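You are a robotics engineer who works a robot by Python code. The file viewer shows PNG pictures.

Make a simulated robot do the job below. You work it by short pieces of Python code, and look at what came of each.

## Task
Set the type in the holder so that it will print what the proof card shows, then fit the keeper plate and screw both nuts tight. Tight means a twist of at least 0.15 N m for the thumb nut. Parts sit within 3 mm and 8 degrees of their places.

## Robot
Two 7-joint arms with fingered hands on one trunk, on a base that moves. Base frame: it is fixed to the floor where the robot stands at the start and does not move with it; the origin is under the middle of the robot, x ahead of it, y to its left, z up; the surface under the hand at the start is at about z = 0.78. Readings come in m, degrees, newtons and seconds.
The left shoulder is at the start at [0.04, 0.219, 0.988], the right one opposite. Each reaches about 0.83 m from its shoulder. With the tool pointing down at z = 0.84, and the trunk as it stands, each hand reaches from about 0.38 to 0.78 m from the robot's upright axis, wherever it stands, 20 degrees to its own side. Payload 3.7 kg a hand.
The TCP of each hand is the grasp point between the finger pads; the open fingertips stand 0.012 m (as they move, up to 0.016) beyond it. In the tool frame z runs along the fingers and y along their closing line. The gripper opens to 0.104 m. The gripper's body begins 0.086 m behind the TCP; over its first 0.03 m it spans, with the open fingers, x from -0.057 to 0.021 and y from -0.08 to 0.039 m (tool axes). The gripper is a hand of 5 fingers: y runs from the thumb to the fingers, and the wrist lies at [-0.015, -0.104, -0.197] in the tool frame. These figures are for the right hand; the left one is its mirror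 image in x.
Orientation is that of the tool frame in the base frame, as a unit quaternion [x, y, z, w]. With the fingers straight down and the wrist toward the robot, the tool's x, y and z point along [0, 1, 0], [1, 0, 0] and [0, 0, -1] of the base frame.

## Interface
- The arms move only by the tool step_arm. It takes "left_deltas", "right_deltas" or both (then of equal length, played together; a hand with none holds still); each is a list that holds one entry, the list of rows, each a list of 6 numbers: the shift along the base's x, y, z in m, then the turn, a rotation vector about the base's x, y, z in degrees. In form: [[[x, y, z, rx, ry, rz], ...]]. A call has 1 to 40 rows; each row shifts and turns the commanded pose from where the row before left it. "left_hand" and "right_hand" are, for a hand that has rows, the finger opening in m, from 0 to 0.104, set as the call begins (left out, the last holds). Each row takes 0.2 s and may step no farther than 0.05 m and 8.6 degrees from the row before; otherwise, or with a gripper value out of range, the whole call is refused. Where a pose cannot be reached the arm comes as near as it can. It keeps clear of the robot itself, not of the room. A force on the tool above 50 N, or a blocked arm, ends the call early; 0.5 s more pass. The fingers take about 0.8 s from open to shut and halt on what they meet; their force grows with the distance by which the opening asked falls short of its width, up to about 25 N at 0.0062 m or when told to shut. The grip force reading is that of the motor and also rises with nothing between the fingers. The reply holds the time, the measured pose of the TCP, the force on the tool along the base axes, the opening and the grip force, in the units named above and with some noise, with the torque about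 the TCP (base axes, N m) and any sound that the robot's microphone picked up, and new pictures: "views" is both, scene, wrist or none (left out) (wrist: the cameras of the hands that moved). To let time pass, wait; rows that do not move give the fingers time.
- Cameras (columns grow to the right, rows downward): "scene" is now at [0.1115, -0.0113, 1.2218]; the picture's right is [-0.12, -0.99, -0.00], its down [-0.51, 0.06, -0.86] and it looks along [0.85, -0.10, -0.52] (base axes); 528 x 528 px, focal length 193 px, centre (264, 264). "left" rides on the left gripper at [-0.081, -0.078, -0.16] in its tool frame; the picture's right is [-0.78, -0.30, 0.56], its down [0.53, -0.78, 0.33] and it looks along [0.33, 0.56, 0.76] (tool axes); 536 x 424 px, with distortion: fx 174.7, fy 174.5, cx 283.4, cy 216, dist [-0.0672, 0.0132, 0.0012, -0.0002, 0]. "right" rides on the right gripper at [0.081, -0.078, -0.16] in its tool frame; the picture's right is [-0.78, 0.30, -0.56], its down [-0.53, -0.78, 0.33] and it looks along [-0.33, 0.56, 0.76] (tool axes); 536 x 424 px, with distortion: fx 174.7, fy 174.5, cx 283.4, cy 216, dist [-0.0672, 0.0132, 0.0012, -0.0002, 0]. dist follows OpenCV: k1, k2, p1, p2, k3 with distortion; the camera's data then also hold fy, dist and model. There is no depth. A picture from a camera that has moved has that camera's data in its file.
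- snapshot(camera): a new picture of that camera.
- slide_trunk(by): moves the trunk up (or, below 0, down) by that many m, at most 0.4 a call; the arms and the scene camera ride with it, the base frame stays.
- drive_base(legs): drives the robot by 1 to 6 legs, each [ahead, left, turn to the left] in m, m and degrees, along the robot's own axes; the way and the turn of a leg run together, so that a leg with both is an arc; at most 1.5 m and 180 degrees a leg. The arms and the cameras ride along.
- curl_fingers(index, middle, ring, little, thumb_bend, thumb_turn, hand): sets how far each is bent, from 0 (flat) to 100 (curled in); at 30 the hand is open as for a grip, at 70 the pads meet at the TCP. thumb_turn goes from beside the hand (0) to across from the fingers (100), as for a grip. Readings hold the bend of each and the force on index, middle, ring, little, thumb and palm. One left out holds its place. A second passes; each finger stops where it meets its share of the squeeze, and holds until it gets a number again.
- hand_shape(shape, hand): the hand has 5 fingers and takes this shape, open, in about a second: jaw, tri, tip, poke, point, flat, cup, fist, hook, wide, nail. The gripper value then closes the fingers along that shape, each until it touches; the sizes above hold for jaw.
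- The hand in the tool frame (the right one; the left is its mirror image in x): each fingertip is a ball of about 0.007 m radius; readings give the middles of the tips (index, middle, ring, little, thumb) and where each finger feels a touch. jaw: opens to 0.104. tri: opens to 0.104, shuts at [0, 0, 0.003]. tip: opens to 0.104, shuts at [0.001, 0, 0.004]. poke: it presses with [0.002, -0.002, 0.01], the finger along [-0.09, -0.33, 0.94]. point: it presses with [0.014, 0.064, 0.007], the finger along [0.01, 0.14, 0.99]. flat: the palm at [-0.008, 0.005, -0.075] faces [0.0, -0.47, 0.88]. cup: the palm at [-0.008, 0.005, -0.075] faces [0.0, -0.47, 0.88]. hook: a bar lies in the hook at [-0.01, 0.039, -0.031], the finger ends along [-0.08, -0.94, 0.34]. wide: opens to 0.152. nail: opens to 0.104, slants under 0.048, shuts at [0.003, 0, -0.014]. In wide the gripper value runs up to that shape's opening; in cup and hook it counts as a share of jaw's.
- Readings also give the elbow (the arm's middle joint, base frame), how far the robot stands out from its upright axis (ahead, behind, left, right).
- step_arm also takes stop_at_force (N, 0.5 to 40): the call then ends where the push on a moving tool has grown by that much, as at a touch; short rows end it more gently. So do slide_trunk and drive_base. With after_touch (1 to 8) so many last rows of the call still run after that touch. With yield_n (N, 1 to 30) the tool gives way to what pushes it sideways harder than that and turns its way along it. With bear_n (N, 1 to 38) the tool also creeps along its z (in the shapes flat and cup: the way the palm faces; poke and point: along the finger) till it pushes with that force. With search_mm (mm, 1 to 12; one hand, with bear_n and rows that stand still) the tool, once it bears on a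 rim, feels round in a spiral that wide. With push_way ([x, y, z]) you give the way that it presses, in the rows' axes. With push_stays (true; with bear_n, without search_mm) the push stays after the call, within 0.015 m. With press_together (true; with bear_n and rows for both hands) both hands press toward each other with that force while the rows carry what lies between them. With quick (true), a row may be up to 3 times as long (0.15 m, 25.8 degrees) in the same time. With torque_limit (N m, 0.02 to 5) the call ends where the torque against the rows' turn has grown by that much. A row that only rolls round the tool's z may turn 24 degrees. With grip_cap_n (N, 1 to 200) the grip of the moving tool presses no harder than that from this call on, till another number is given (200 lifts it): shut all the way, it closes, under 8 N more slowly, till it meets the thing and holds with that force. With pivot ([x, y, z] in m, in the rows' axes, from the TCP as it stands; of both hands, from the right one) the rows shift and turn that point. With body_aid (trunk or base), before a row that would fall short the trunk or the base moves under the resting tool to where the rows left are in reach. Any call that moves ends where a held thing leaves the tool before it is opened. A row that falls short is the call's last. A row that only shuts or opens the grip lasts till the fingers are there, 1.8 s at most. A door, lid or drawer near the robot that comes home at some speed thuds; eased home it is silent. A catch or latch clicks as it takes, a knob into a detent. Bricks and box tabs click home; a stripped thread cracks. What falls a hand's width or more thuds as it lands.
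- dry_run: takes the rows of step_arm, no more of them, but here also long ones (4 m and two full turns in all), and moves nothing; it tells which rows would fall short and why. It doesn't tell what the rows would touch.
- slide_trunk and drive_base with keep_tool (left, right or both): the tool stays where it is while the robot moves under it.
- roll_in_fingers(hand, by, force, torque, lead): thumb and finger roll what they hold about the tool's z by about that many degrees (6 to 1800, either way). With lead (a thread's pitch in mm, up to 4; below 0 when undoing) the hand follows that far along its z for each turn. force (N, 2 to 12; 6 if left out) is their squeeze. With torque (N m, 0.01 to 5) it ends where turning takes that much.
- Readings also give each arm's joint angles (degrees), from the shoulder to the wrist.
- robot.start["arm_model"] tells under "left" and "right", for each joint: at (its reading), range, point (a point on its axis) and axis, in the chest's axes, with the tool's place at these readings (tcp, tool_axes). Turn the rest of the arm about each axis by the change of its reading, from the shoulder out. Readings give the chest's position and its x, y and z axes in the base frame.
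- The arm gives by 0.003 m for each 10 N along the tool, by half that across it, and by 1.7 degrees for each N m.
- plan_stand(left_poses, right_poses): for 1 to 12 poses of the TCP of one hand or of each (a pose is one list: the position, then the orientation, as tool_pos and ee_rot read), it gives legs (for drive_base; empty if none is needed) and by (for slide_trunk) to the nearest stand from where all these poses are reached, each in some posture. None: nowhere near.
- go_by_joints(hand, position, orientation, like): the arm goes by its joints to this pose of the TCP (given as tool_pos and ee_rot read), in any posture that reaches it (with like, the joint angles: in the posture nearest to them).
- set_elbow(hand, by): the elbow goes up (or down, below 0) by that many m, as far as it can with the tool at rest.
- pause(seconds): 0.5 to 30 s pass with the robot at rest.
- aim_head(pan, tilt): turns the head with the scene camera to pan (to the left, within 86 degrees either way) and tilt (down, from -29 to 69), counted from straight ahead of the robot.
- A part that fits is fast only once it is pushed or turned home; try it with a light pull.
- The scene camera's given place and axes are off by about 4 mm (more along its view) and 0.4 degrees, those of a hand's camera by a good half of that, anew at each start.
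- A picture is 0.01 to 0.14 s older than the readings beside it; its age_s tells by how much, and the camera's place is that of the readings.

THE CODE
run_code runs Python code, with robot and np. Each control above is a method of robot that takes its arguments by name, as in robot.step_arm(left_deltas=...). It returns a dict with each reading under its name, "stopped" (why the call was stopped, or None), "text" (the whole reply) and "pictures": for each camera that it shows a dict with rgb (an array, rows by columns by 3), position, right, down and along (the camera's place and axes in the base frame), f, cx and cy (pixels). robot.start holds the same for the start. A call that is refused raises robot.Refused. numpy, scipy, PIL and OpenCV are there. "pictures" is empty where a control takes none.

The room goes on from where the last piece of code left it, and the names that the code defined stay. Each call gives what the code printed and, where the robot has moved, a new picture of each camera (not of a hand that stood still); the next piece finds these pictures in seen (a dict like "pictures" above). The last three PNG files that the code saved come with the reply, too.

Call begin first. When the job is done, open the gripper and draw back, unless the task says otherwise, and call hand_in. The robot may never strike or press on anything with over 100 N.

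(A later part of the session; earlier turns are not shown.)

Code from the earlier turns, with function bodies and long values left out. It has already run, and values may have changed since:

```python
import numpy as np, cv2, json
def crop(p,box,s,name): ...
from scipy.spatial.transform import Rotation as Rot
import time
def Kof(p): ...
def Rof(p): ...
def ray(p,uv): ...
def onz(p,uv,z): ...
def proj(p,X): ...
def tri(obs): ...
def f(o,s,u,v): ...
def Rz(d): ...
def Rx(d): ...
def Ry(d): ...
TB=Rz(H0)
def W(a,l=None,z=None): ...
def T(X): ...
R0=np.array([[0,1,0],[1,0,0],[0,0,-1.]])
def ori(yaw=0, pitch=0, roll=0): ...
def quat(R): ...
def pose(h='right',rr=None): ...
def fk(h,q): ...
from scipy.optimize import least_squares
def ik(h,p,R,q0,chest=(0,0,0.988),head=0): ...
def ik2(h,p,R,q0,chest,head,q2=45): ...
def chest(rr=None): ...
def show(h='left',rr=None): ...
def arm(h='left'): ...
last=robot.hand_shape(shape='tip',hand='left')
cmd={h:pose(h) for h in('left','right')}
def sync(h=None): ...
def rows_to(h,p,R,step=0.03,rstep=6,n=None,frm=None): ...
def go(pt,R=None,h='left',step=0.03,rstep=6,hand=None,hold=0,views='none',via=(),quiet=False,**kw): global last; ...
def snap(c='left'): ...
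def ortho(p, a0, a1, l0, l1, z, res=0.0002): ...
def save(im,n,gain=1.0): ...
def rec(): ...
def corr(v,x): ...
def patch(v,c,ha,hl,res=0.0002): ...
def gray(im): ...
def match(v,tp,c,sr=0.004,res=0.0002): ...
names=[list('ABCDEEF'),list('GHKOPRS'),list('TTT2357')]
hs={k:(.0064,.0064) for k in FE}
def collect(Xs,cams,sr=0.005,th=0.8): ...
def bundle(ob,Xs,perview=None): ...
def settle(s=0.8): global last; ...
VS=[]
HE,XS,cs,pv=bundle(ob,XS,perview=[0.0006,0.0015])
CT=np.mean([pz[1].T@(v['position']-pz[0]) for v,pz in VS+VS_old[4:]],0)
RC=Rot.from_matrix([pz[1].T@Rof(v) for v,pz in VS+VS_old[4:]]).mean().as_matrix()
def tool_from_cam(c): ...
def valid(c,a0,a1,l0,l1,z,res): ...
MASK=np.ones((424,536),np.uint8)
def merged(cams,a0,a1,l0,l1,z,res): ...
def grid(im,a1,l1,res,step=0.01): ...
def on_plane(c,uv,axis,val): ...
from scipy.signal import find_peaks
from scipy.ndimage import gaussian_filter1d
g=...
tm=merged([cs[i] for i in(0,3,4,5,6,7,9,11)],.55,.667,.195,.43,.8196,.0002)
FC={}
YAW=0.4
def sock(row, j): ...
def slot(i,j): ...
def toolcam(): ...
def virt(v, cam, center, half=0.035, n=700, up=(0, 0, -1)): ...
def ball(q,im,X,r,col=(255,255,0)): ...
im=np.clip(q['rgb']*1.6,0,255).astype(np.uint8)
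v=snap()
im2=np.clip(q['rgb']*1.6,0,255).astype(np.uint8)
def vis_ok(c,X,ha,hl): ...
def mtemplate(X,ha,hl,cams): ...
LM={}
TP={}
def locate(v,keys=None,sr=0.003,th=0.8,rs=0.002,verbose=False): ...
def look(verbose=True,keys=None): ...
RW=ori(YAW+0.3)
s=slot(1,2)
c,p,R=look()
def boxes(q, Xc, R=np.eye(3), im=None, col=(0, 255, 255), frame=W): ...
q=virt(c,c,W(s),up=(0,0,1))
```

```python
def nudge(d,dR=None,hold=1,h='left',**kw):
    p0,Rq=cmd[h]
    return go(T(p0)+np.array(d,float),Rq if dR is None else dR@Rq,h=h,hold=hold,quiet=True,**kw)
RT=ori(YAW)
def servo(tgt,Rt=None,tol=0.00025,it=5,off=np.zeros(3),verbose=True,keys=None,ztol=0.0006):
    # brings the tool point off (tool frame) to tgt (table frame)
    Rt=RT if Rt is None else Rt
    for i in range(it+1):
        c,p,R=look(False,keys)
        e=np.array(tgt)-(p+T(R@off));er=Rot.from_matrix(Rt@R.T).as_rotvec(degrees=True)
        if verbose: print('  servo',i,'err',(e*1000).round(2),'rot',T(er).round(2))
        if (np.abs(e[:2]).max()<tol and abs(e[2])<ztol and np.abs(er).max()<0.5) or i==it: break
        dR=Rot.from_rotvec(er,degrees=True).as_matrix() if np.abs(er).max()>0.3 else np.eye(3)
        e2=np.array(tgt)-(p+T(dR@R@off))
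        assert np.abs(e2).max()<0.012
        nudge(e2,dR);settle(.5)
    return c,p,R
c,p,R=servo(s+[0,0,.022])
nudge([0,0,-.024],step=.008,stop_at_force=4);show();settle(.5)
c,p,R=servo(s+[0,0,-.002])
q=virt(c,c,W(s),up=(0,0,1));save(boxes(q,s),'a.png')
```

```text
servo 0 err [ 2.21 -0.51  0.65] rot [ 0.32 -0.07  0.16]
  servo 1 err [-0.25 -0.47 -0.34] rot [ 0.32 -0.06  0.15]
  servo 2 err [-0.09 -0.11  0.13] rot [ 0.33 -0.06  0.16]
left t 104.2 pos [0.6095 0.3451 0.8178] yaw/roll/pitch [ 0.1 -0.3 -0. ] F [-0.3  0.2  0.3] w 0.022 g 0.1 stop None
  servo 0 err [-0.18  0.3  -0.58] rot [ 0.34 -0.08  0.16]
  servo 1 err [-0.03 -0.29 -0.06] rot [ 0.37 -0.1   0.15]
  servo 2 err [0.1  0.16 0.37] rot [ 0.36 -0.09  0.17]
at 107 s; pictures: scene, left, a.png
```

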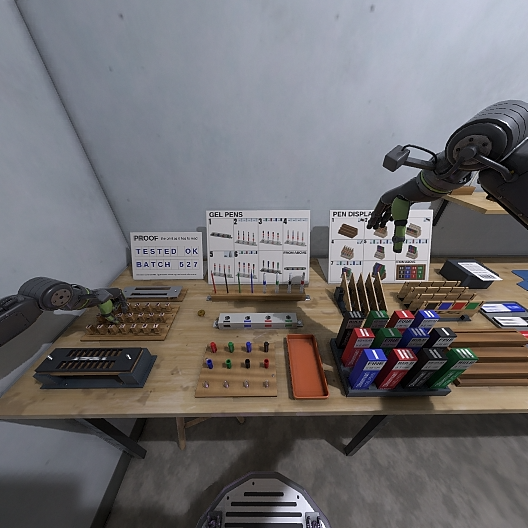

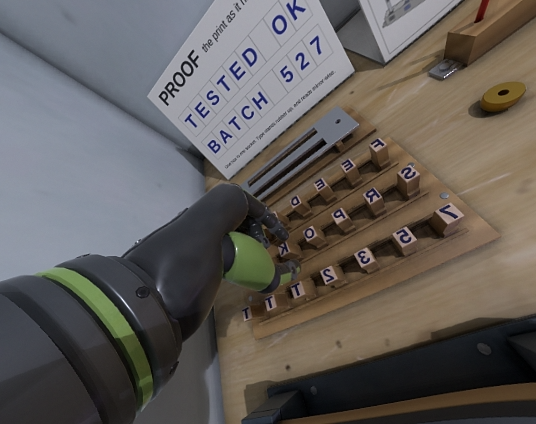

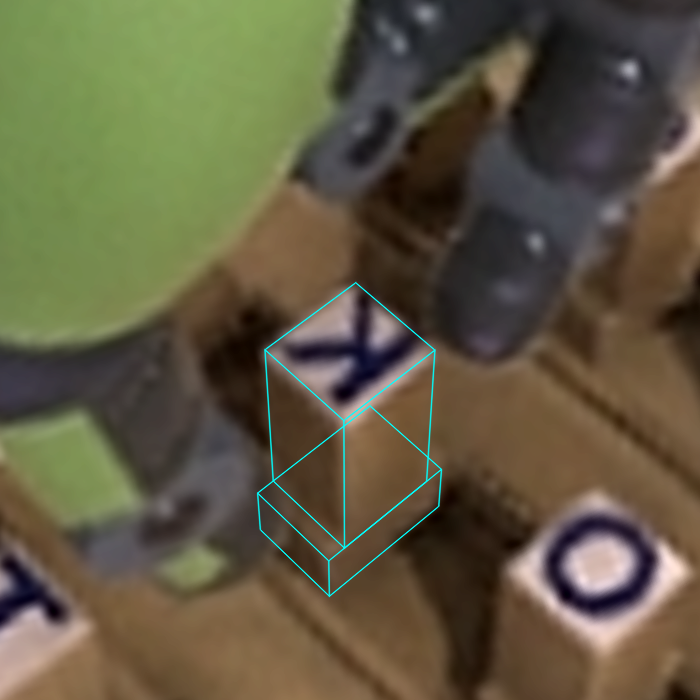

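```python
def grip(w,cap=None,n=1,h='left'):
    global last
    kw={} if cap is None else {'grip_cap_n':cap}
    last=robot.step_arm(**{h+'_deltas':[[[0]*6]*n],h+'_hand':w},views='none',**kw)
    return last
def fingers(h='left'):
    print('  w',last[h+'_gripper_width'],'g',last[h+'_grasp_force'],'ff',last[h+'_finger forces'],'tips',last[h+'_fingertips'][0],last[h+'_fingertips'][4],'F',T(last[h+'_contact_force']).round(1),{k:v for k,v in last.items() if 'touch' in k or 'sound' in k})
grip(0.0,cap=7.5);print(last['text']);settle(.5);fingers()
c,p,R=look()
q=virt(c,c,W(s),up=(0,0,1));save(boxes(q,s),'a.png')
```

```text
t: 108.0
left_tool_pos: [0.695, -0.0823, 0.8173]
left_ee_rot: [0.892, 0.453, -0.002, 0.001]
left_contact_force: [0.0, 0.4, 0.2]
left_mean force: [-0.05, -0.19, 0.15]
left_torque: [0.01, -0.03, -0.03]
left_gripper_width: 0.0088
left_grasp_force: 7.6
left_shape: tip
left_bend: [67.0, 96.0, 98.0, 99.0, 66.0, 100.0]
left_finger forces: [7.3, 0.0, 0.0, 0.0, 7.1, 0.0]
left_fingertips: [[-0.0013, 0.0105, 0.0039], [0.0078, -0.0027, -0.052], [0.0257, -0.0068, -0.0605], [0.0364, -0.0068, -0.0665], [-0.0002, -0.013, 0.0027]]
left_touch: [[-0.0006, 0.0062, 0.0041], -, -, -, [-0.0001, -0.0076, 0.003]]
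left_joint angles: [46.5, 72.8, -47.9, 88.1, 70.0, -53.3, 14.2]
left_elbow: [0.4041, 0.1947, 1.0221]
right_tool_pos: [0.2435, -0.6829, 1.1069]
right_ee_rot: [0.894, 0.449, 0.0, -0.001]
right_contact_force: [-0.2, 0.2, -0.3]
right_mean force: [0.23, 0.13, -0.12]
right_torque: [-0.01, -0.04, -0.01]
right_gripper_width: 0.1034
right_grasp_force: 0.0
right_shape: jaw
right_bend: [30.0, 30.0, 30.0, 30.0, 30.0, 97.0]
right_finger forces: [0.0, 0.0, 0.1, 0.0, 0.0, 0.0]
right_fingertips: [[0.0061, 0.0581, 0.0033], [-0.0112, 0.0601, 0.0036], [-0.0289, 0.0598, 0.0003], [-0.0434, 0.0568, -0.0184], [0.0005, -0.0593, 0.0019]]
right_joint angles: [104.4, 53.9, -67.8, 95.3, -102.6, 94.7, -141.6]
right_elbow: [-0.0931, -0.6592, 1.1461]
left joints allow a turn about the tool's z of: [80.0, -150.0]
trunk travel left (down, up): [-0.325, 0.146]
robot x, y, heading: [-0.0031, -0.1452, -36.7]
stands out: [0.597, 0.387, 0.582, 0.538]
chest position: [-0.0032, -0.1437, 1.0856]
chest axes: [[0.803, -0.596, -0.0015], [0.596, 0.803, -0.0007], [0.0016, -0.0004, 1.0]]
head pan, tilt: [0.0, 35.1]
  w 0.0084 g 7.5 ff [7.2, 0.1, 0.0, 0.0, 7.2, 0.1] tips [-0.0013, 0.0105, 0.0039] [-0.0002, -0.013, 0.0027] F [ 0.1 -0.6  0. ] {'left_touch': [[-0.0018, 0.0061, 0.0042], None, None, None, [0.0003, -0.0076, 0.0033]]}
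  n 13 med 0.02 bad [] dx [0.64 0.05 0.16] dr [ 0.02 -0.   -0.03]
  vis pos [608.79 345.88 817.21] -cmd [-1.83  0.8  -0.06] ypr [ 0.22 -0.37 -0.1 ]
at 109 s; pictures: scene, left, a.png
```

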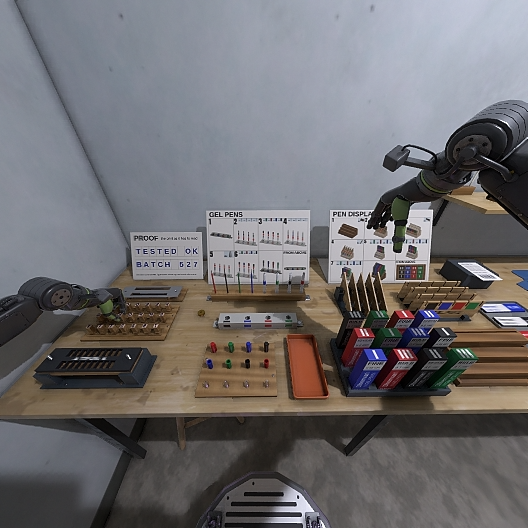

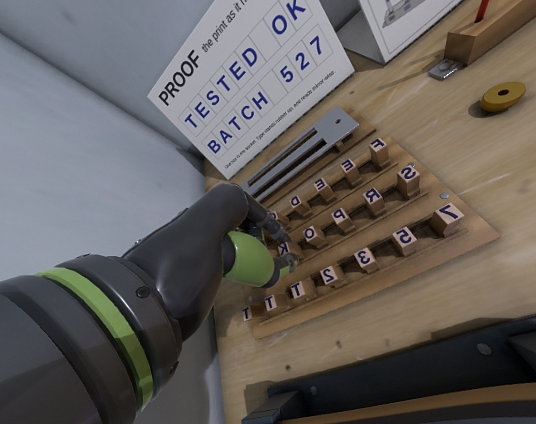

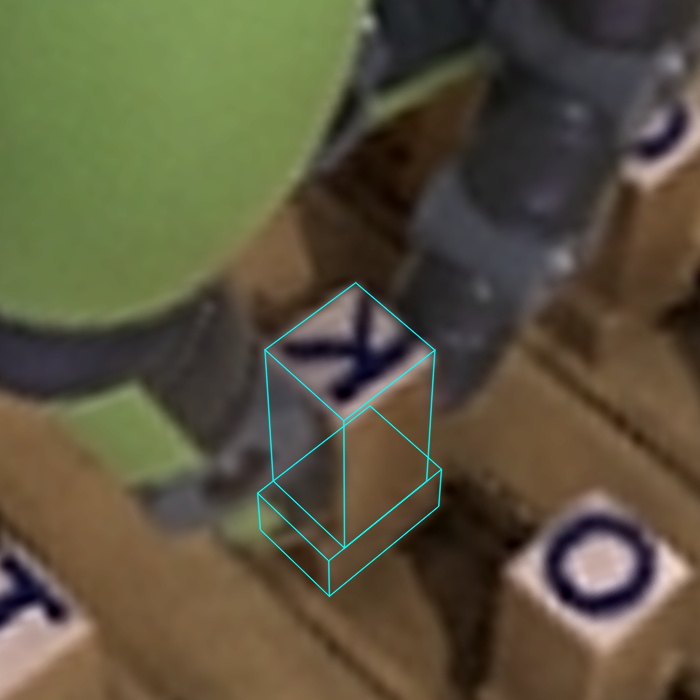

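```python
p0=T(cmd['left'][0]);k=sock(0,0)
go(p0+[0,0,.016],RW,step=.008,quiet=True);fingers()
go(k+[0,0,.045],RW,via=[[p0[0],p0[1],.905],[k[0],k[1],.905]],hold=2);settle(.5);fingers()
c,p,R=look()
def held_view(c,Xt=np.array([0,-.0005,-.0024]),Rp=None,half=.03,draw=True):
    tc=toolcam();q=virt(c,tc,[0,0,.012],half=half)
    Rp=R0.T if Rp is None else Rp
    return boxes(q,Xt,Rp,frame=lambda x:x) if draw else np.clip(q['rgb']*1.5,0,255).astype(np.uint8)
save(np.hstack([held_view(c),held_view(c,draw=False)]),'a.png')
```

```text
w 0.0084 g 7.7 ff [7.2, 0.0, 0.0, 0.0, 7.3, 0.1] tips [-0.0013, 0.0105, 0.0039] [-0.0002, -0.013, 0.0027] F [-1.4 -0.9 -0.6] {'left_touch': [[-0.0013, 0.0061, 0.0038], None, None, None, [0.0006, -0.0071, 0.0029]]}
left t 111.6 pos [0.4618 0.3713 0.8903] yaw/roll/pitch [ 0.3 -0.4 -0.1] F [-0.1 -1.3  0.2] w 0.0081 g 7.6 stop None
  w 0.008 g 7.5 ff [7.4, 0.0, 0.1, 0.1, 7.3, 0.0] tips [-0.0013, 0.0105, 0.0039] [-0.0009, -0.0132, 0.0033] F [-0.1 -0.1  0.1] {'left_touch': [[-0.001, 0.0061, 0.004], None, None, None, [-0.0007, -0.007, 0.0033]]}
  n 12 med 0.07 bad [] dx [ 0.56  1.14 -0.01] dr [-0.05  0.02 -0.04]
  vis pos [460.96 372.91 890.46] -cmd [-2.62  1.71  0.46] ypr [ 0.23 -0.34 -0.04]
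at 112 s; pictures: scene, left, a.png
```

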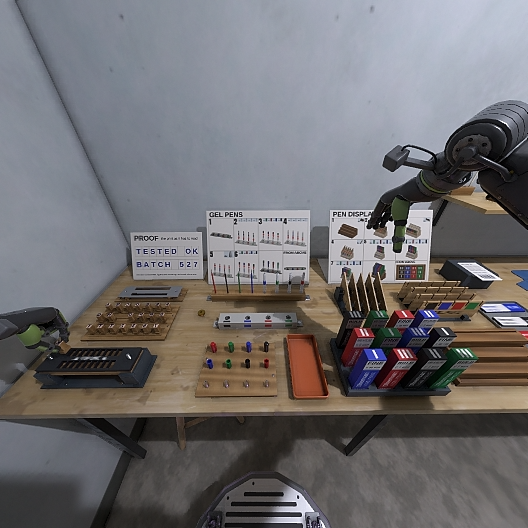

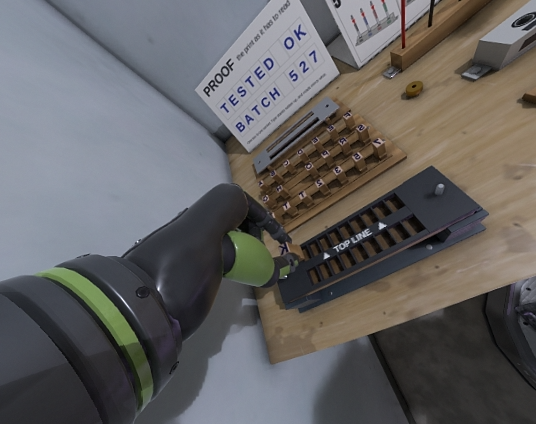

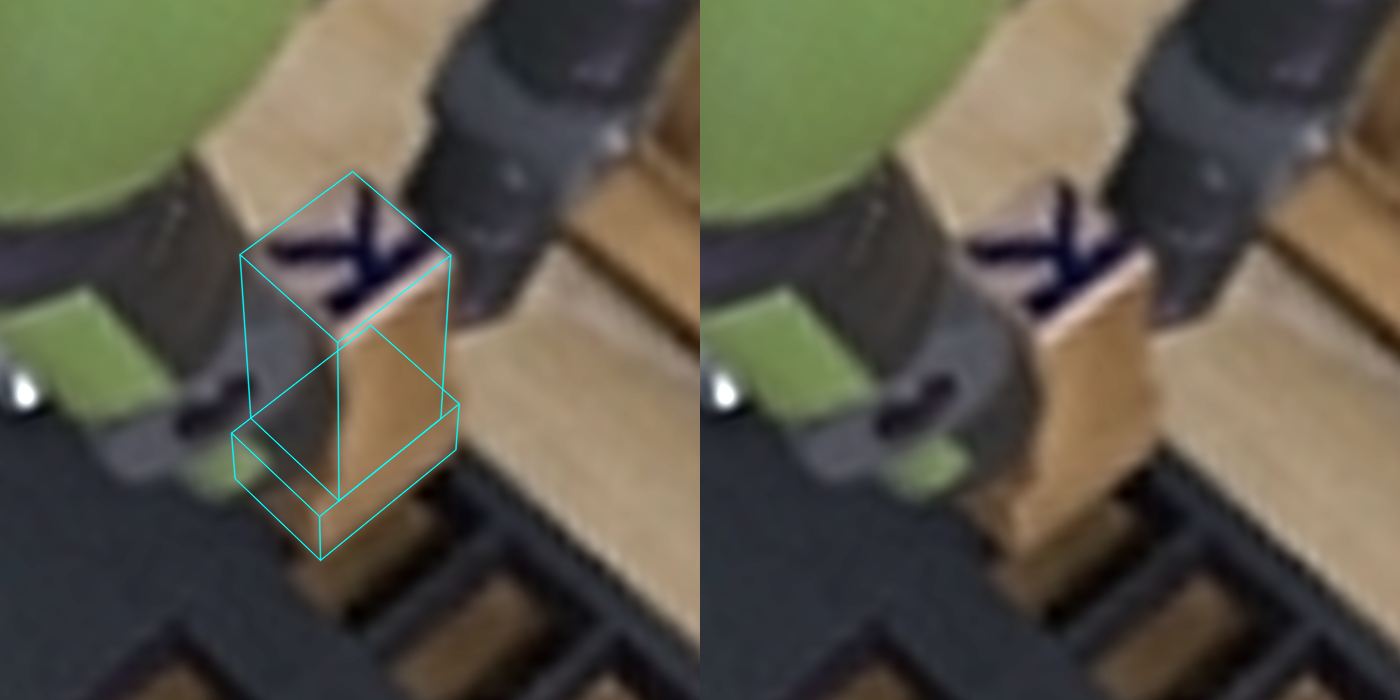

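```python
del LM[(1,2)]
Rp=ori(.22,-.1,-.37);off=Rp.T@W(s+[-.0005,0,-.033]-np.array([.60879,.34588,.81721]));print(off)
c,p,R=servo(k+[0,0,.010],off=off,Rt=Rp,tol=.0006,ztol=.001)
c,p,R=servo(k+[0,0,.003],off=off,Rt=Rp,tol=.0002)
def sockdraw(q,im,k,col=(255,0,255)):
    pts=np.array([[sa*.0095,sl*.0066,0] for sa,sl in[(1,1),(1,-1),(-1,-1),(-1,1)]])@Rz(YAW).T+k
    cv2.polylines(im,[(proj(q,W(pts))*8).astype(np.int32)],True,col,1,cv2.LINE_AA,3);return im
def sview(c,p,R,off,k):
    q=virt(c,c,W(k+[0,0,.018]),half=.03,up=(0,0,1))
    im=boxes(q,p+T(R@off)+[0,0,.033],Rz(YAW));sockdraw(q,im,k)
    return np.hstack([im,np.clip(q['rgb']*1.5,0,255)])
save(sview(c,p,R,off,k),'a.png')
```

```text
[ 0.0004 -0.0004  0.0306]
  servo 0 err [ 3.02 -1.89 -4.87] rot [-0.03  0.06 -0.02]
  servo 1 err [-0.58  0.47  0.27] rot [-0.01  0.05 -0.01]
  servo 0 err [-0.57  0.47 -6.74] rot [-0.01  0.05 -0.01]
  servo 1 err [0.12 0.26 0.44] rot [-0.03  0.03  0.03]
  servo 2 err [-0.49 -0.42 -0.57] rot [-0.03  0.02  0.01]
  servo 3 err [ 0.05  0.3  -0.03] rot [-0.01  0.02  0.03]
  servo 4 err [ 0.02  0.27 -0.09] rot [0.01 0.02 0.  ]
  servo 5 err [ 0.02  0.3  -0.07] rot [0.02 0.02 0.01]
at 118 s; pictures: scene, left, a.png
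```

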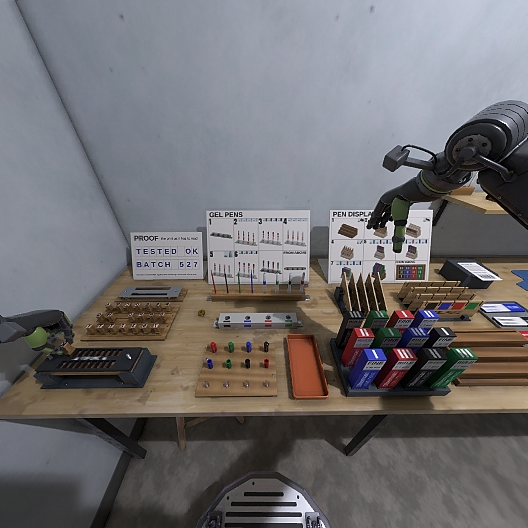

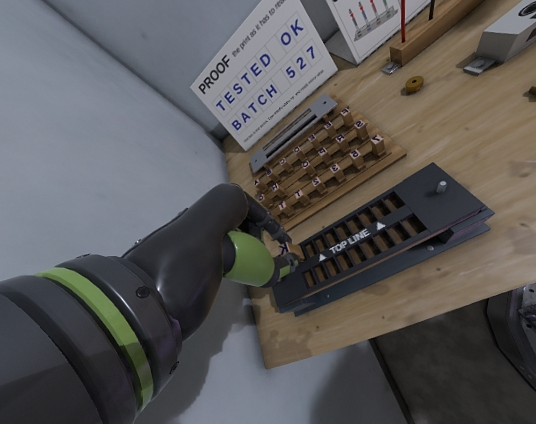

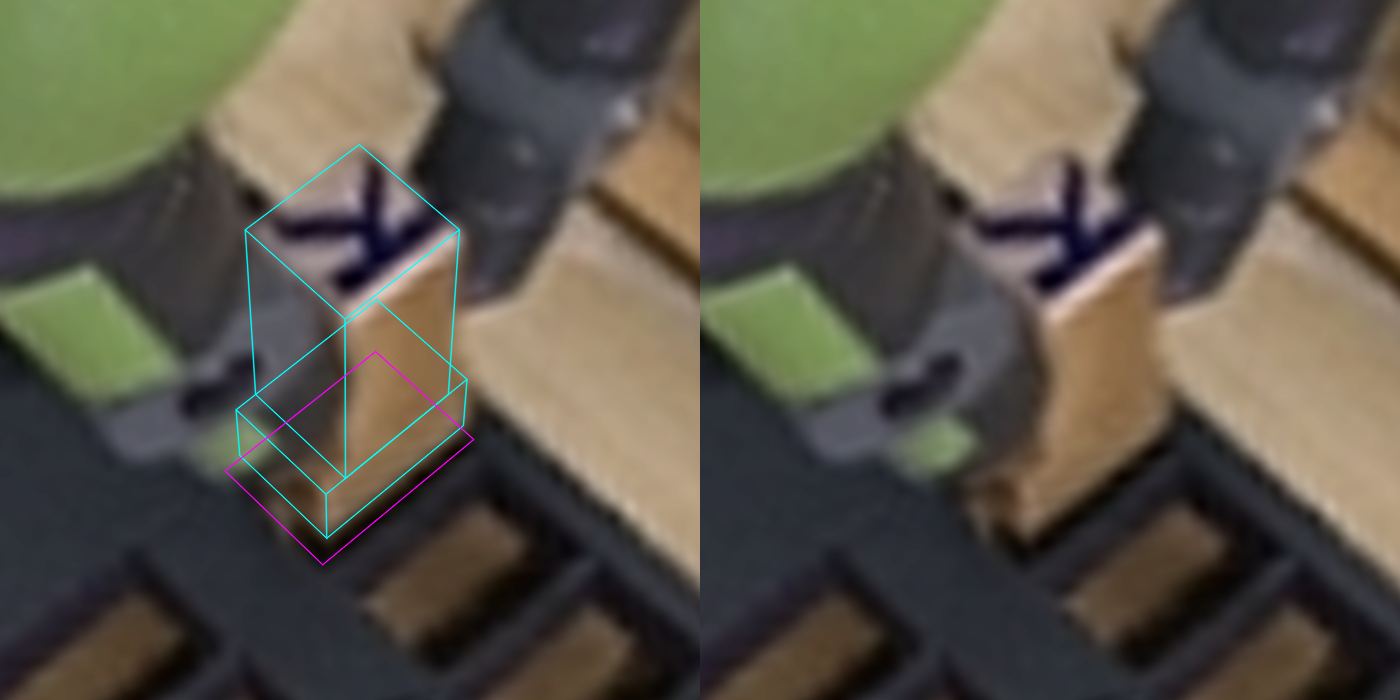

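```python
nudge([0,0,-.013],step=.002,stop_at_force=3,hold=0);show();settle(.5);fingers()
c,p,R=look();print('foot',(p+T(R@off)-k)*1000)
save(sview(c,p,R,off,k),'a.png')
```

```text
left t 120.3 pos [0.4641 0.3705 0.8642] yaw/roll/pitch [ 0.2 -0.3 -0. ] F [0.2 0.2 0.5] w 0.008 g 7.0 stop None
  w 0.008 g 8.2 ff [7.4, 0.0, 0.0, 0.0, 7.1, 0.0] tips [-0.0013, 0.0105, 0.0039] [-0.0009, -0.0132, 0.0033] F [-0.3  0.1 -0.4] {'left_touch': [[-0.0012, 0.0063, 0.0038], None, None, None, [-0.001, -0.0072, 0.0035]]}
  n 15 med 0.06 bad [] dx [-0.23 -0.87 -0.14] dr [-0.11  0.07  0.04]
  vis pos [463.83 370.6  865.11] -cmd [-1.9   0.4  -0.01] ypr [ 0.21 -0.34 -0.06]
foot [ -0.1501  -0.4243 -10.501 ]
at 121 s; pictures: scene, left, a.png
```

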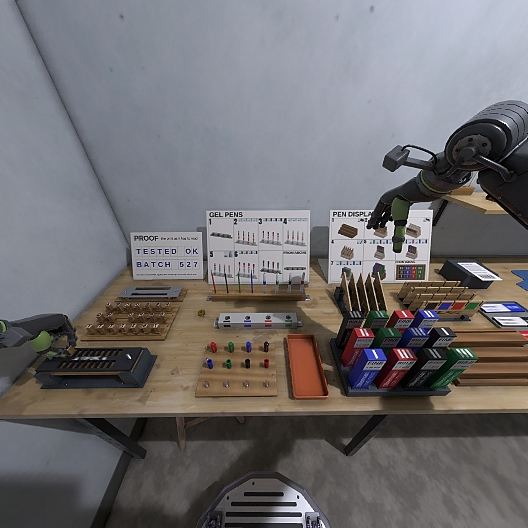

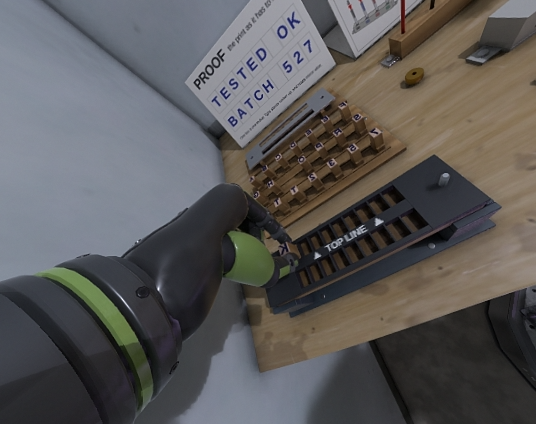

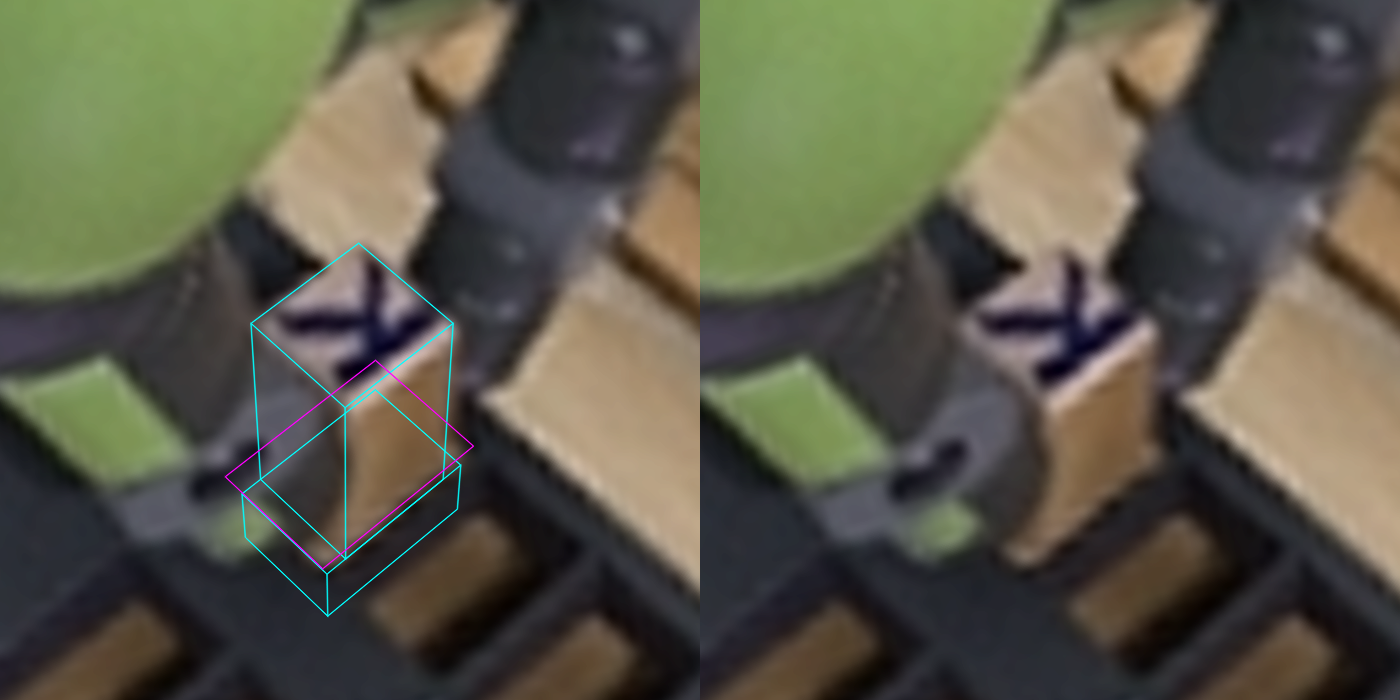

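```python
nudge([0,0,-.003],step=.0007,stop_at_force=2,hold=0);show();settle(.5);fingers()
c,p,R=look();print('foot',(p+T(R@off)-k)*1000)
save(sview(c,p,R,off,k),'a.png')
```

```text
left t 122.0 pos [0.464  0.3707 0.8639] yaw/roll/pitch [ 0.2 -0.3 -0. ] F [-0.1  0.4  1.2] w 0.0077 g 7.7 stop stopped in row 3 (left hand): the force on the tool changed by as much as was asked; the commanded pose now lies on the row's line, as far along as the tool got
  w 0.0077 g 7.6 ff [7.1, 0.0, 0.0, 0.0, 7.1, 0.0] tips [-0.0008, 0.0115, 0.0045] [-0.0009, -0.0132, 0.0033] F [-0.5 -0.4  2.1] {'left_touch': [[-0.0008, 0.0055, 0.0037], None, None, None, [-0.0008, -0.0066, 0.0034]]}
  n 14 med 0.06 bad [] dx [-0.17 -0.97  0.07] dr [-0.09  0.1   0.03]
  vis pos [463.76 370.83 865.02] -cmd [-0.21  0.11  1.12] ypr [ 0.2  -0.32 -0.08]
foot [ -0.2363  -0.177  -10.5858]
at 123 s; pictures: scene, a.png
```

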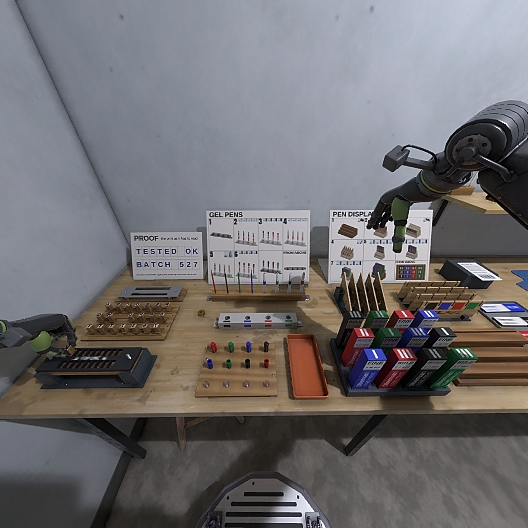

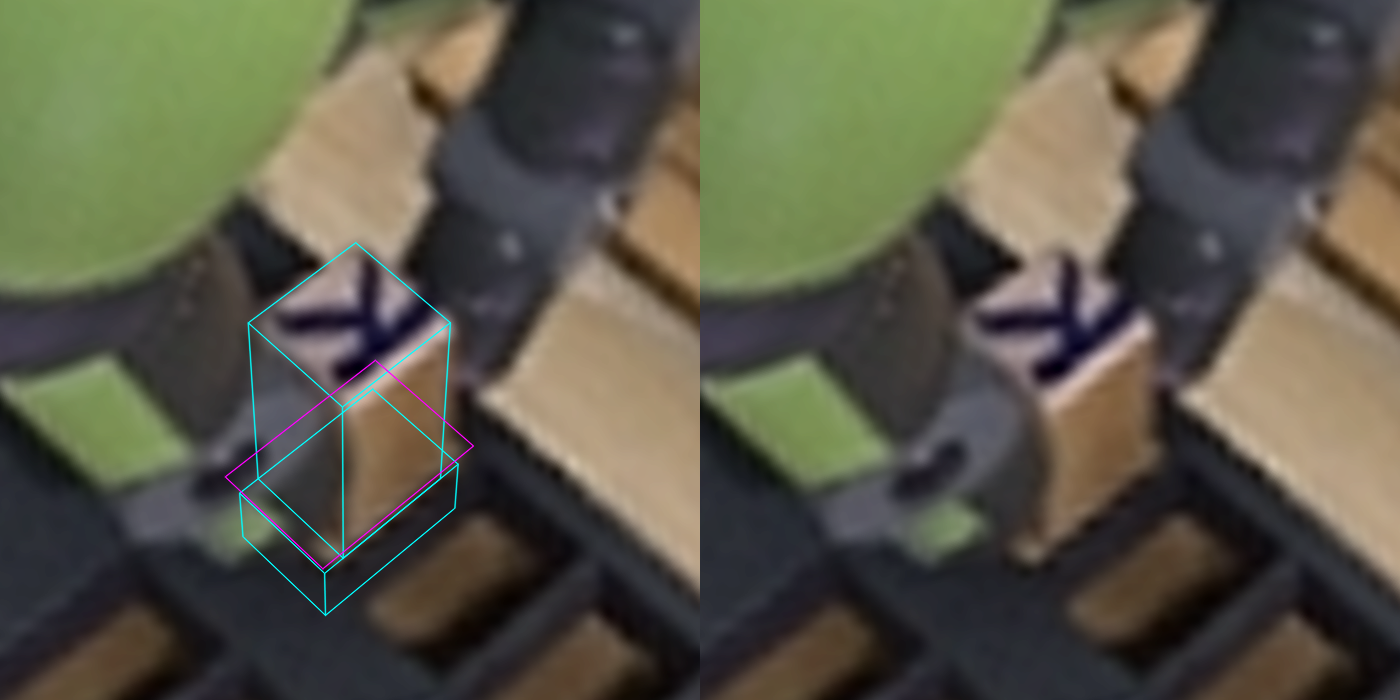

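```python
grip(0.019,n=3);fingers()
nudge([0,0,.024],step=.008);nudge([.03,.0,.01]);settle(.5)
c,p,R=look()
save(np.vstack([grid(ortho(c,.41,.49,.19,.43,.868,.0002)*1.5,.49,.43,.0002),grid(ortho(c,.41,.49,.19,.43,.845,.0002)*1.5,.49,.43,.0002)]),'a.png')
print(match(c,TP[(1,2)],np.r_[k[:2],.868]),k)
```

```text
w 0.0167 g 0.1 ff [0.0, 0.0, 0.1, 0.0, 0.0, 0.1] tips [-0.0007, 0.0166, 0.0037] [-0.0002, -0.0173, 0.0026] F [ 0.1 -0.   0. ] {}
  n 17 med 0.06 bad [] dx [1.19 0.06 0.57] dr [-0.08  0.06 -0.04]
  vis pos [494.49 370.8  898.  ] -cmd [0.52 0.08 0.1 ] ypr [ 0.23 -0.38 -0.1 ]
(array([0.4632, 0.3706, 0.868 ]), 0.9513429403305054) [0.4636 0.3712 0.845 ]
at 127 s; pictures: scene, left, a.png
```

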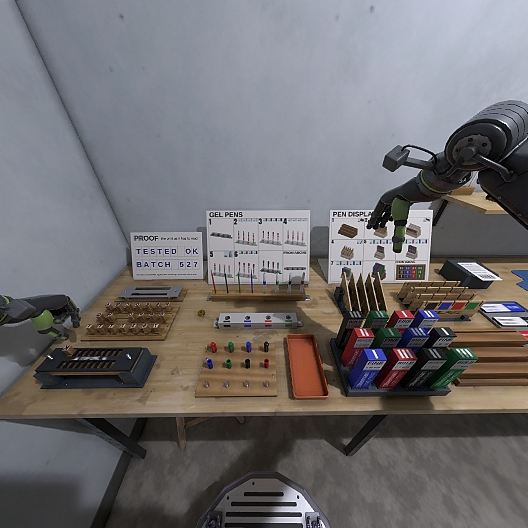

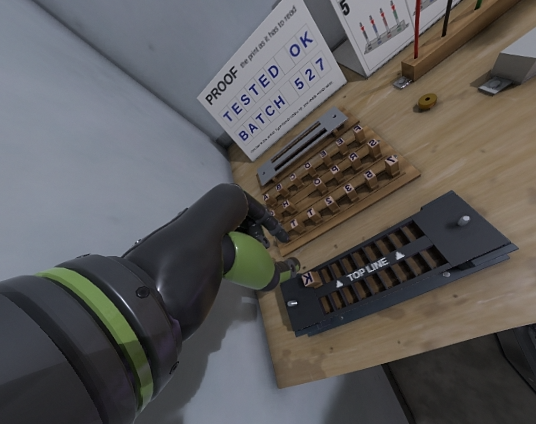

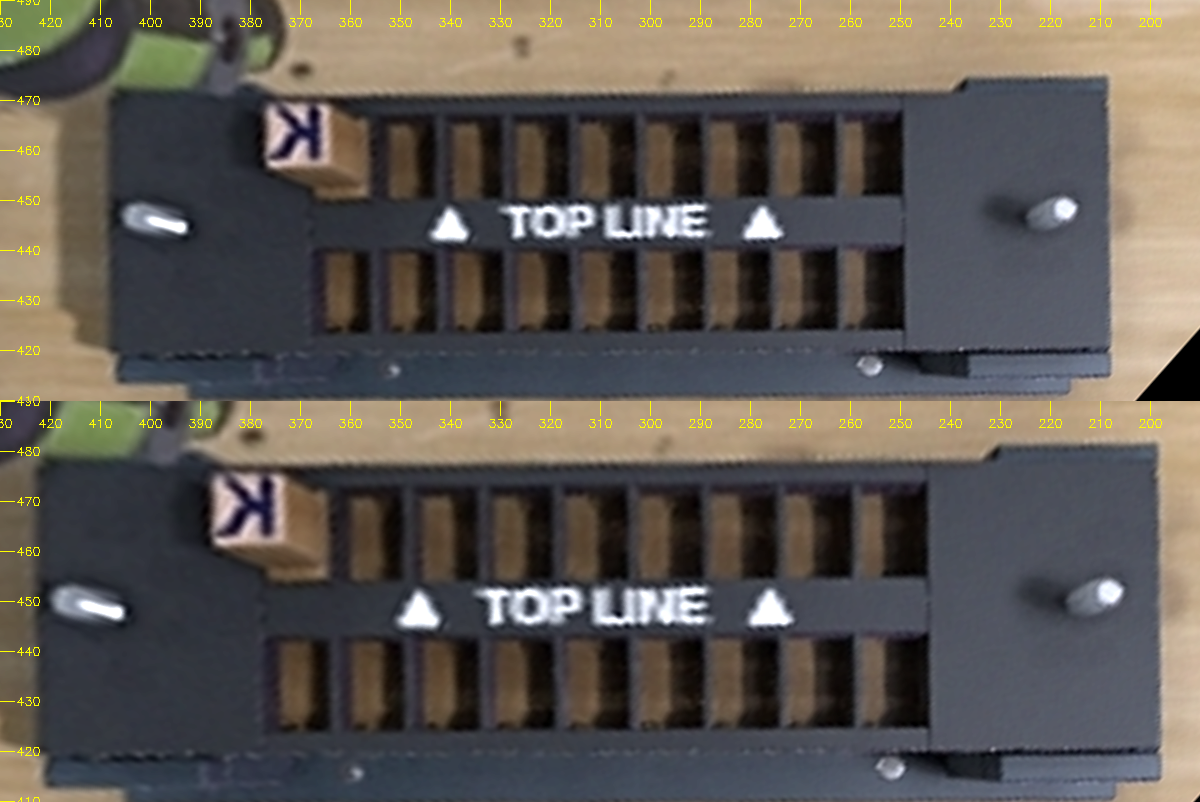

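```python
CAL=list(cs)+[c]
for pt in [[.50,.30,.91],[.47,.26,.91],[.55,.24,.90]]:
    go(pt,RW,quiet=True);settle(.5);CAL.append(look()[0])
AX={}
def patchg(v,X,U,V,nu,nv,res):
    A,B=np.meshgrid(np.arange(-nu,nu+1)*res,np.arange(-nv,nv+1)*res,indexing='ij')
    P3=W(X-np.outer(A.ravel(),U)-np.outer(B.ravel(),V))
    uv=proj(v,P3).astype(np.float32)
    front=((P3[0]-v['position'])@v['along'])/np.linalg.norm(P3[0]-v['position'])>0.35
    ok=front and uv[:,0].min()>1 and uv[:,0].max()<534 and uv[:,1].min()>1 and uv[:,1].max()<422
    if not ok: return None
    if MASK[uv[::7,1].astype(int),uv[::7,0].astype(int)].min()==0: return None
    if 'g' not in v: v['g']=gray(v['rgb'].astype(np.float32))
    return cv2.remap(v['g'],uv[:,0].reshape(A.shape),uv[:,1].reshape(A.shape),cv2.INTER_CUBIC)
def matchg(v,m,sr=0.003):
    n=int(round(sr/m['res']));tp=m['tp']
    im=patchg(v,m['X'],m['U'],m['V'],tp.shape[0]//2+n,tp.shape[1]//2+n,m['res'])
    if im is None: return None,0
    r_=cv2.matchTemplate(im,tp,cv2.TM_CCOEFF_NORMED);i,j=np.unravel_index(r_.argmax(),r_.shape)
    if i in(0,2*n) or j in(0,2*n): return None,0
    di=0.5*(r_[i-1,j]-r_[i+1,j])/(r_[i-1,j]-2*r_[i,j]+r_[i+1,j]);dj=0.5*(r_[i,j-1]-r_[i,j+1])/(r_[i,j-1]-2*r_[i,j]+r_[i,j+1])
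    return m['X']-m['U']*(i+di-n)*m['res']-m['V']*(j+dj-n)*m['res'],float(r_[i,j])
EA,EL,EZ=np.eye(3)
def ncc(a,b):
    a=a-a.mean();b=b-b.mean();return float((a*b).sum()/np.sqrt((a*a).sum()*(b*b).sum()+1e-9))
def refine(m,cams,th=.85,minv=4):
    obs=[]
    for c in cams:
        X,s_=matchg(c,m,.003)
        if s_>th: obs.append((c,proj(c,W(X))[0]))
    if len(obs)<minv: return None
    for _ in range(3):
        X,e=tri(obs);e=np.array(e)
        if e.max()<.25: break
        obs=[o for o,x in zip(obs,e) if x<max(.25,.7*e.max())]
        if len(obs)<minv: return None
    else: return None
    m=dict(m);m['X']=T(X);m['n']=len(obs);m['e']=e.mean();return m
def build(cref,cams,region,zs,half=.007,res=.0004,maxn=150,U=EA,V=EL):
    if 'g' not in cref: cref['g']=gray(cref['rgb'].astype(np.float32))
    mk=cv2.erode(MASK,np.ones((15,15),np.uint8));mk[:8]=0;mk[-8:]=0;mk[:,:8]=0;mk[:,-8:]=0
    pts=cv2.goodFeaturesToTrack(cv2.GaussianBlur(cref['g'],(0,0),.8),maxn*4,0.002,8,mask=mk,blockSize=5).reshape(-1,2)
    n=int(half/res);out=[]
    for uv in pts:
        best=(0,None)
        for z in zs:
            X=T(onz(cref,[uv],z)[0])
            if not region(X): continue
            tp=patchg(cref,X,U,V,n,n,res)
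            if tp is None or tp.std()<2.5: continue
            sc=[ncc(tp,pp) for pp in(patchg(c,X,U,V,n,n,res) for c in cams if c is not cref) if pp is not None]
            if len(sc)>=4:
                sv=np.mean(sorted(sc)[-max(4,len(sc)*2//3):])
                if sv>best[0]: best=(sv,dict(X=X,U=U,V=V,res=res,tp=tp))
        if best[0]>.8:
            m=refine(best[1],cams)
            if m and abs(m['X'][2]-best[1]['X'][2])<.004: out.append(m)
    return out
def reg(X):
    incase=(.545<X[0]<.67 and .2<X[1]<.425)
    insock=(.415<X[0]<.482 and .24<X[1]<.385)
    return .33<X[0]<.84 and -.15<X[1]<.5 and not incase and not insock
t0=time.time();GL=[]
for ci in (5,7,0,15,17,16):
    for m in build(CAL[ci],CAL,reg,[.781,.787,.798,.806,.811,.845]):
        if all(np.linalg.norm(m['X']-g['X'])>.008 for g in GL): GL.append(m)
print(len(GL),time.time()-t0)
for m in GL: print((m['X']*1000).round(1),m['n'],round(m['e'],2),end=' | ')
```

```text
n 8 med 0.06 bad [] dx [ 0.18 -0.24 -0.86] dr [-0.08 -0.    0.05]
  vis pos [500.71 300.73 910.09] -cmd [0.71 0.73 0.09] ypr [ 0.73  0.13 -0.03]
few landmarks [(2, 6)]
  vis pos [470.64 261.44 910.34] -cmd [0.64 1.44 0.34] ypr [ 0.59  0.15 -0.06]
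  n 9 med 0.05 bad [] dx [-0.29  1.51 -0.17] dr [-0.01  0.03 -0.06]
  vis pos [551.32 239.99 900.42] -cmd [ 1.32 -0.01  0.42] ypr [ 0.75  0.15 -0.1 ]
150 95.96917724609375
[719.7 246.7 800.4] 16 0.08 | [751.9 247.6 799.4] 16 0.13 | [740.2 215.5 799.8] 14 0.09 | [720.9 378.2 799.9] 8 0.13 | [503.5 407.5 779.2] 8 0.09 | [817.1   7.7 811.2] 5 0.13 | [732.9  94.  779.6] 6 0.16 | [704.9 185.7 781.4] 14 0.1 | [839.9 366.  803. ] 8 0.12 | [511.8 343.6 778.8] 12 0.07 | [800.6 165.  778.2] 16 0.09 | [713.7 203.  799.7] 12 0.16 | [703.7  75.2 808.2] 11 0.12 | [815.4  25.7 811. ] 8 0.09 | [725.1  70.5 807.4] 6 0.14 | [816.   46.3 813.9] 10 0.1 | [831.  293.6 784.6] 5 0.12 | [563.8 470.6 778.9] 6 0.13 | [715.3  71.9 807.7] 10 0.14 | [588.1 475.9 780.1] 4 0.05 | [480.8 485.8 779.1] 4 0.06 | [805.9 346.7 779.3] 11 0.16 | [552.5 456.2 780.4] 4 0.14 | [666.1 137.8 778.5] 15 0.1 | [532.5 473.8 779.3] 5 0.14 | [526.4 446.1 779.4] 5 0.17 | [718.7 121.6 778.4] 17 0.13 | [525.7 426.6 778.8] 5 0.11 | [480.5 498.1 780.2] 4 0.1 | [532.4 491.6 779.4] 5 0.12 | [611.5  43.5 781.5] 7 0.13 | [643.3  94.7 790.4] 12 0.13 | [721.2  16.1 809.7] 9 0.15 | [719.8  61.3 809.4] 7 0.15 | [833.2 143.  785.9] 11 0.14 | [721.9 -29.3 810. ] 6 0.12 | [840.  340.8 802.9] 11 0.12 | [832.7  20.8 842.7] 7 0.12 | [633.9 191.8 786.6] 9 0.1 | [496.9 263.4 778.7] 7 0.12 | [501.6 299.2 778.6] 7 0.11 | [611.2 187.1 786. ] 10 0.13 | [668.7 185.9 785.3] 11 0.13 | [653.2 188.5 787.8] 6 0.11 | [544.7 182.7 784.2] 8 0.14 | [565.2 149.1 778.6] 13 0.1 | [574.4 187.3 786.1] 8 0.14 | [696.7 242.2 778.6] 10 0.09 | [828.  342.4 784.7] 5 0.13 | [796.8 280.7 778.1] 6 0.21 | [569.  137.4 778.6] 11 0.08 | [587.  467.4 779.3] 5 0.11 | [621.8 186.8 786.4] 4 0.06 | [621.7  51.3 777.8] 8 0.1 | [797.9  85.2 782.5] 4 0.09 | [615.6  63.1 778.7]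 10 0.14 | [486.  173.7 779. ] 4 0.05 | [629.4  63.4 778.4] 7 0.13 | [734.1 154.3 778.1] 16 0.11 | [552.5 124.7 778.6] 10 0.1 | [549.8 495.8 779.1] 4 0.07 | [517.3 485.8 778.9] 7 0.11 | [633.4 120.5 778.3] 8 0.13 | [735.  168.8 778.2] 9 0.13 | [590.2  39.2 780.5] 4 0.11 | [619.2  21.1 810.3] 6 0.11 | [707.3 232.3 796.9] 6 0.15 | [627.4  40.5 777.6] 6 0.15 | [597.7  33.  784.8] 8 0.11 | [726.   83.3 783.1] 5 0.09 | [393.2 245.8 778.8] 5 0.13 | [368.7 326.8 777.7] 6 0.12 | [602.6  40.3 784. ] 7 0.15 | [381.5 412.1 778.7] 7 0.12 | [524.7 111.2 778.6] 8 0.11 | [641.7 188.7 786.4] 14 0.1 | [452.7 224.7 844.9] 5 0.12 | [558.9 186.4 785.3] 9 0.16 | [616.5  32.8 782.4] 6 0.1 | [495.1 328.9 778.6] 8 0.13 | [381.3 232.4 779.5] 4 0.14 | [384.4 480.4 779. ] 7 0.13 | [386.9 239.3 778.9] 7 0.15 | [393.9 480.6 779. ] 4 0.13 | [380.1 439.2 778.8] 4 0.12 | [479.4 162.  778.7] 7 0.15 | [524.9 191.7 778.3] 11 0.15 | [399.1 495.  778.5] 6 0.11 | [377.7 294.7 778.7] 7 0.17 | [388.2 283.  778.4] 6 0.13 | [487.5 131.3 778.7] 8 0.12 | [386.6 261.9 778.8] 5 0.11 | [594.6  53.3 779.8] 5 0.11 | [425.2 426.6 844.4] 6 0.1 | [366.4 312.3 778.5] 6 0.14 | [386.5 251.  778.9] 7 0.13 | [393.9 291.5 779.5] 5 0.17 | [651.9 120.9 778. ] 11 0.14 | [378.4 453.5 779.1] 6 0.14 | [376.7 425.9 778.5] 6 0.08 | [540.5 216.9 782.7] 5 0.15 | [808.5 -89.6 808.5] 4 0.09 | [817.3  -9.5 814.4] 6 0.15 | [580.5  22.9 810. ] 4 0.18 | [708.7  73.8 780.8] 4 0.11 | [647.8 113.7 778.4] 11 0.11 | [840.1 424.3 804.3] 5 0.11 | [401.4 159.8 778.7] 5 0.12 | [588.5 191.9 786.5] 6 0.05 | [657.3 198.8 788. ] 4 0.13 | [844.9 289.1 803. ] 7 0.13 | [441.8 119.5 778.7] 5 0.14 | [356.3 436.6 779.9] 4 0.16 | [446.9 103.5 778.8] 4 0.14 | [834.7 209.7 780. ] 4 0.09 | [371.1 161.  778.6] 4 0.11 | [380.9 183.  778.7] 5 0.12 | [830.9 171.4 783.9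] 4 0.11 | [391.7 176.3 778.2] 5 0.1 | [840.5 396.3 803.6] 10 0.12 | [403.4 330.5 780.8] 4 0.13 | [834.8 253.9 779.4] 4 0.11 | [376.8 487.3 779.7] 6 0.1 | [714.4 -85.5 808.1] 4 0.13 | [448.1 128.2 778.4] 5 0.14 | [714.2 -41.6 808.1] 6 0.17 | [438.9  99.5 778.7] 4 0.14 | [381.5 162.4 778.5] 5 0.15 | [429.9 168.7 777.8] 5 0.15 | [602.9   3.5 810.6] 4 0.1 | [500.5 474.4 780. ] 4 0.15 | [725.6 103.9 777.6] 6 0.1 | [505.   51.8 778.9] 4 0.16 | [807.2 113.5 806.4] 4 0.12 | [568.2  42.3 778.8] 7 0.14 | [497.5 232.3 778.2] 5 0.07 | [379.1 207.1 778.3] 5 0.11 | [452.7 109.1 778.2] 5 0.13 | [391.5 160.9 778.7] 5 0.13 | [528.  130.2 778.5] 8 0.13 | [729.8 247.8 798.8] 13 0.12 | [719.8 -77.7 809.4] 5 0.13 | [798.8 105.4 784.7] 9 0.13 | [503.6  44.2 786.7] 4 0.14 | [632.9  85.5 780. ] 5 0.15 | [460.5 117.3 778.7] 4 0.1 | [366.4 302.7 778.5] 4 0.08 | [383.7 466.2 780. ] 4 0.11 | [562.3 168.8 777.9] 7 0.11 | [423.9 148.5 779. ] 5 0.14 |
at 131 s; pictures: scene, left
```

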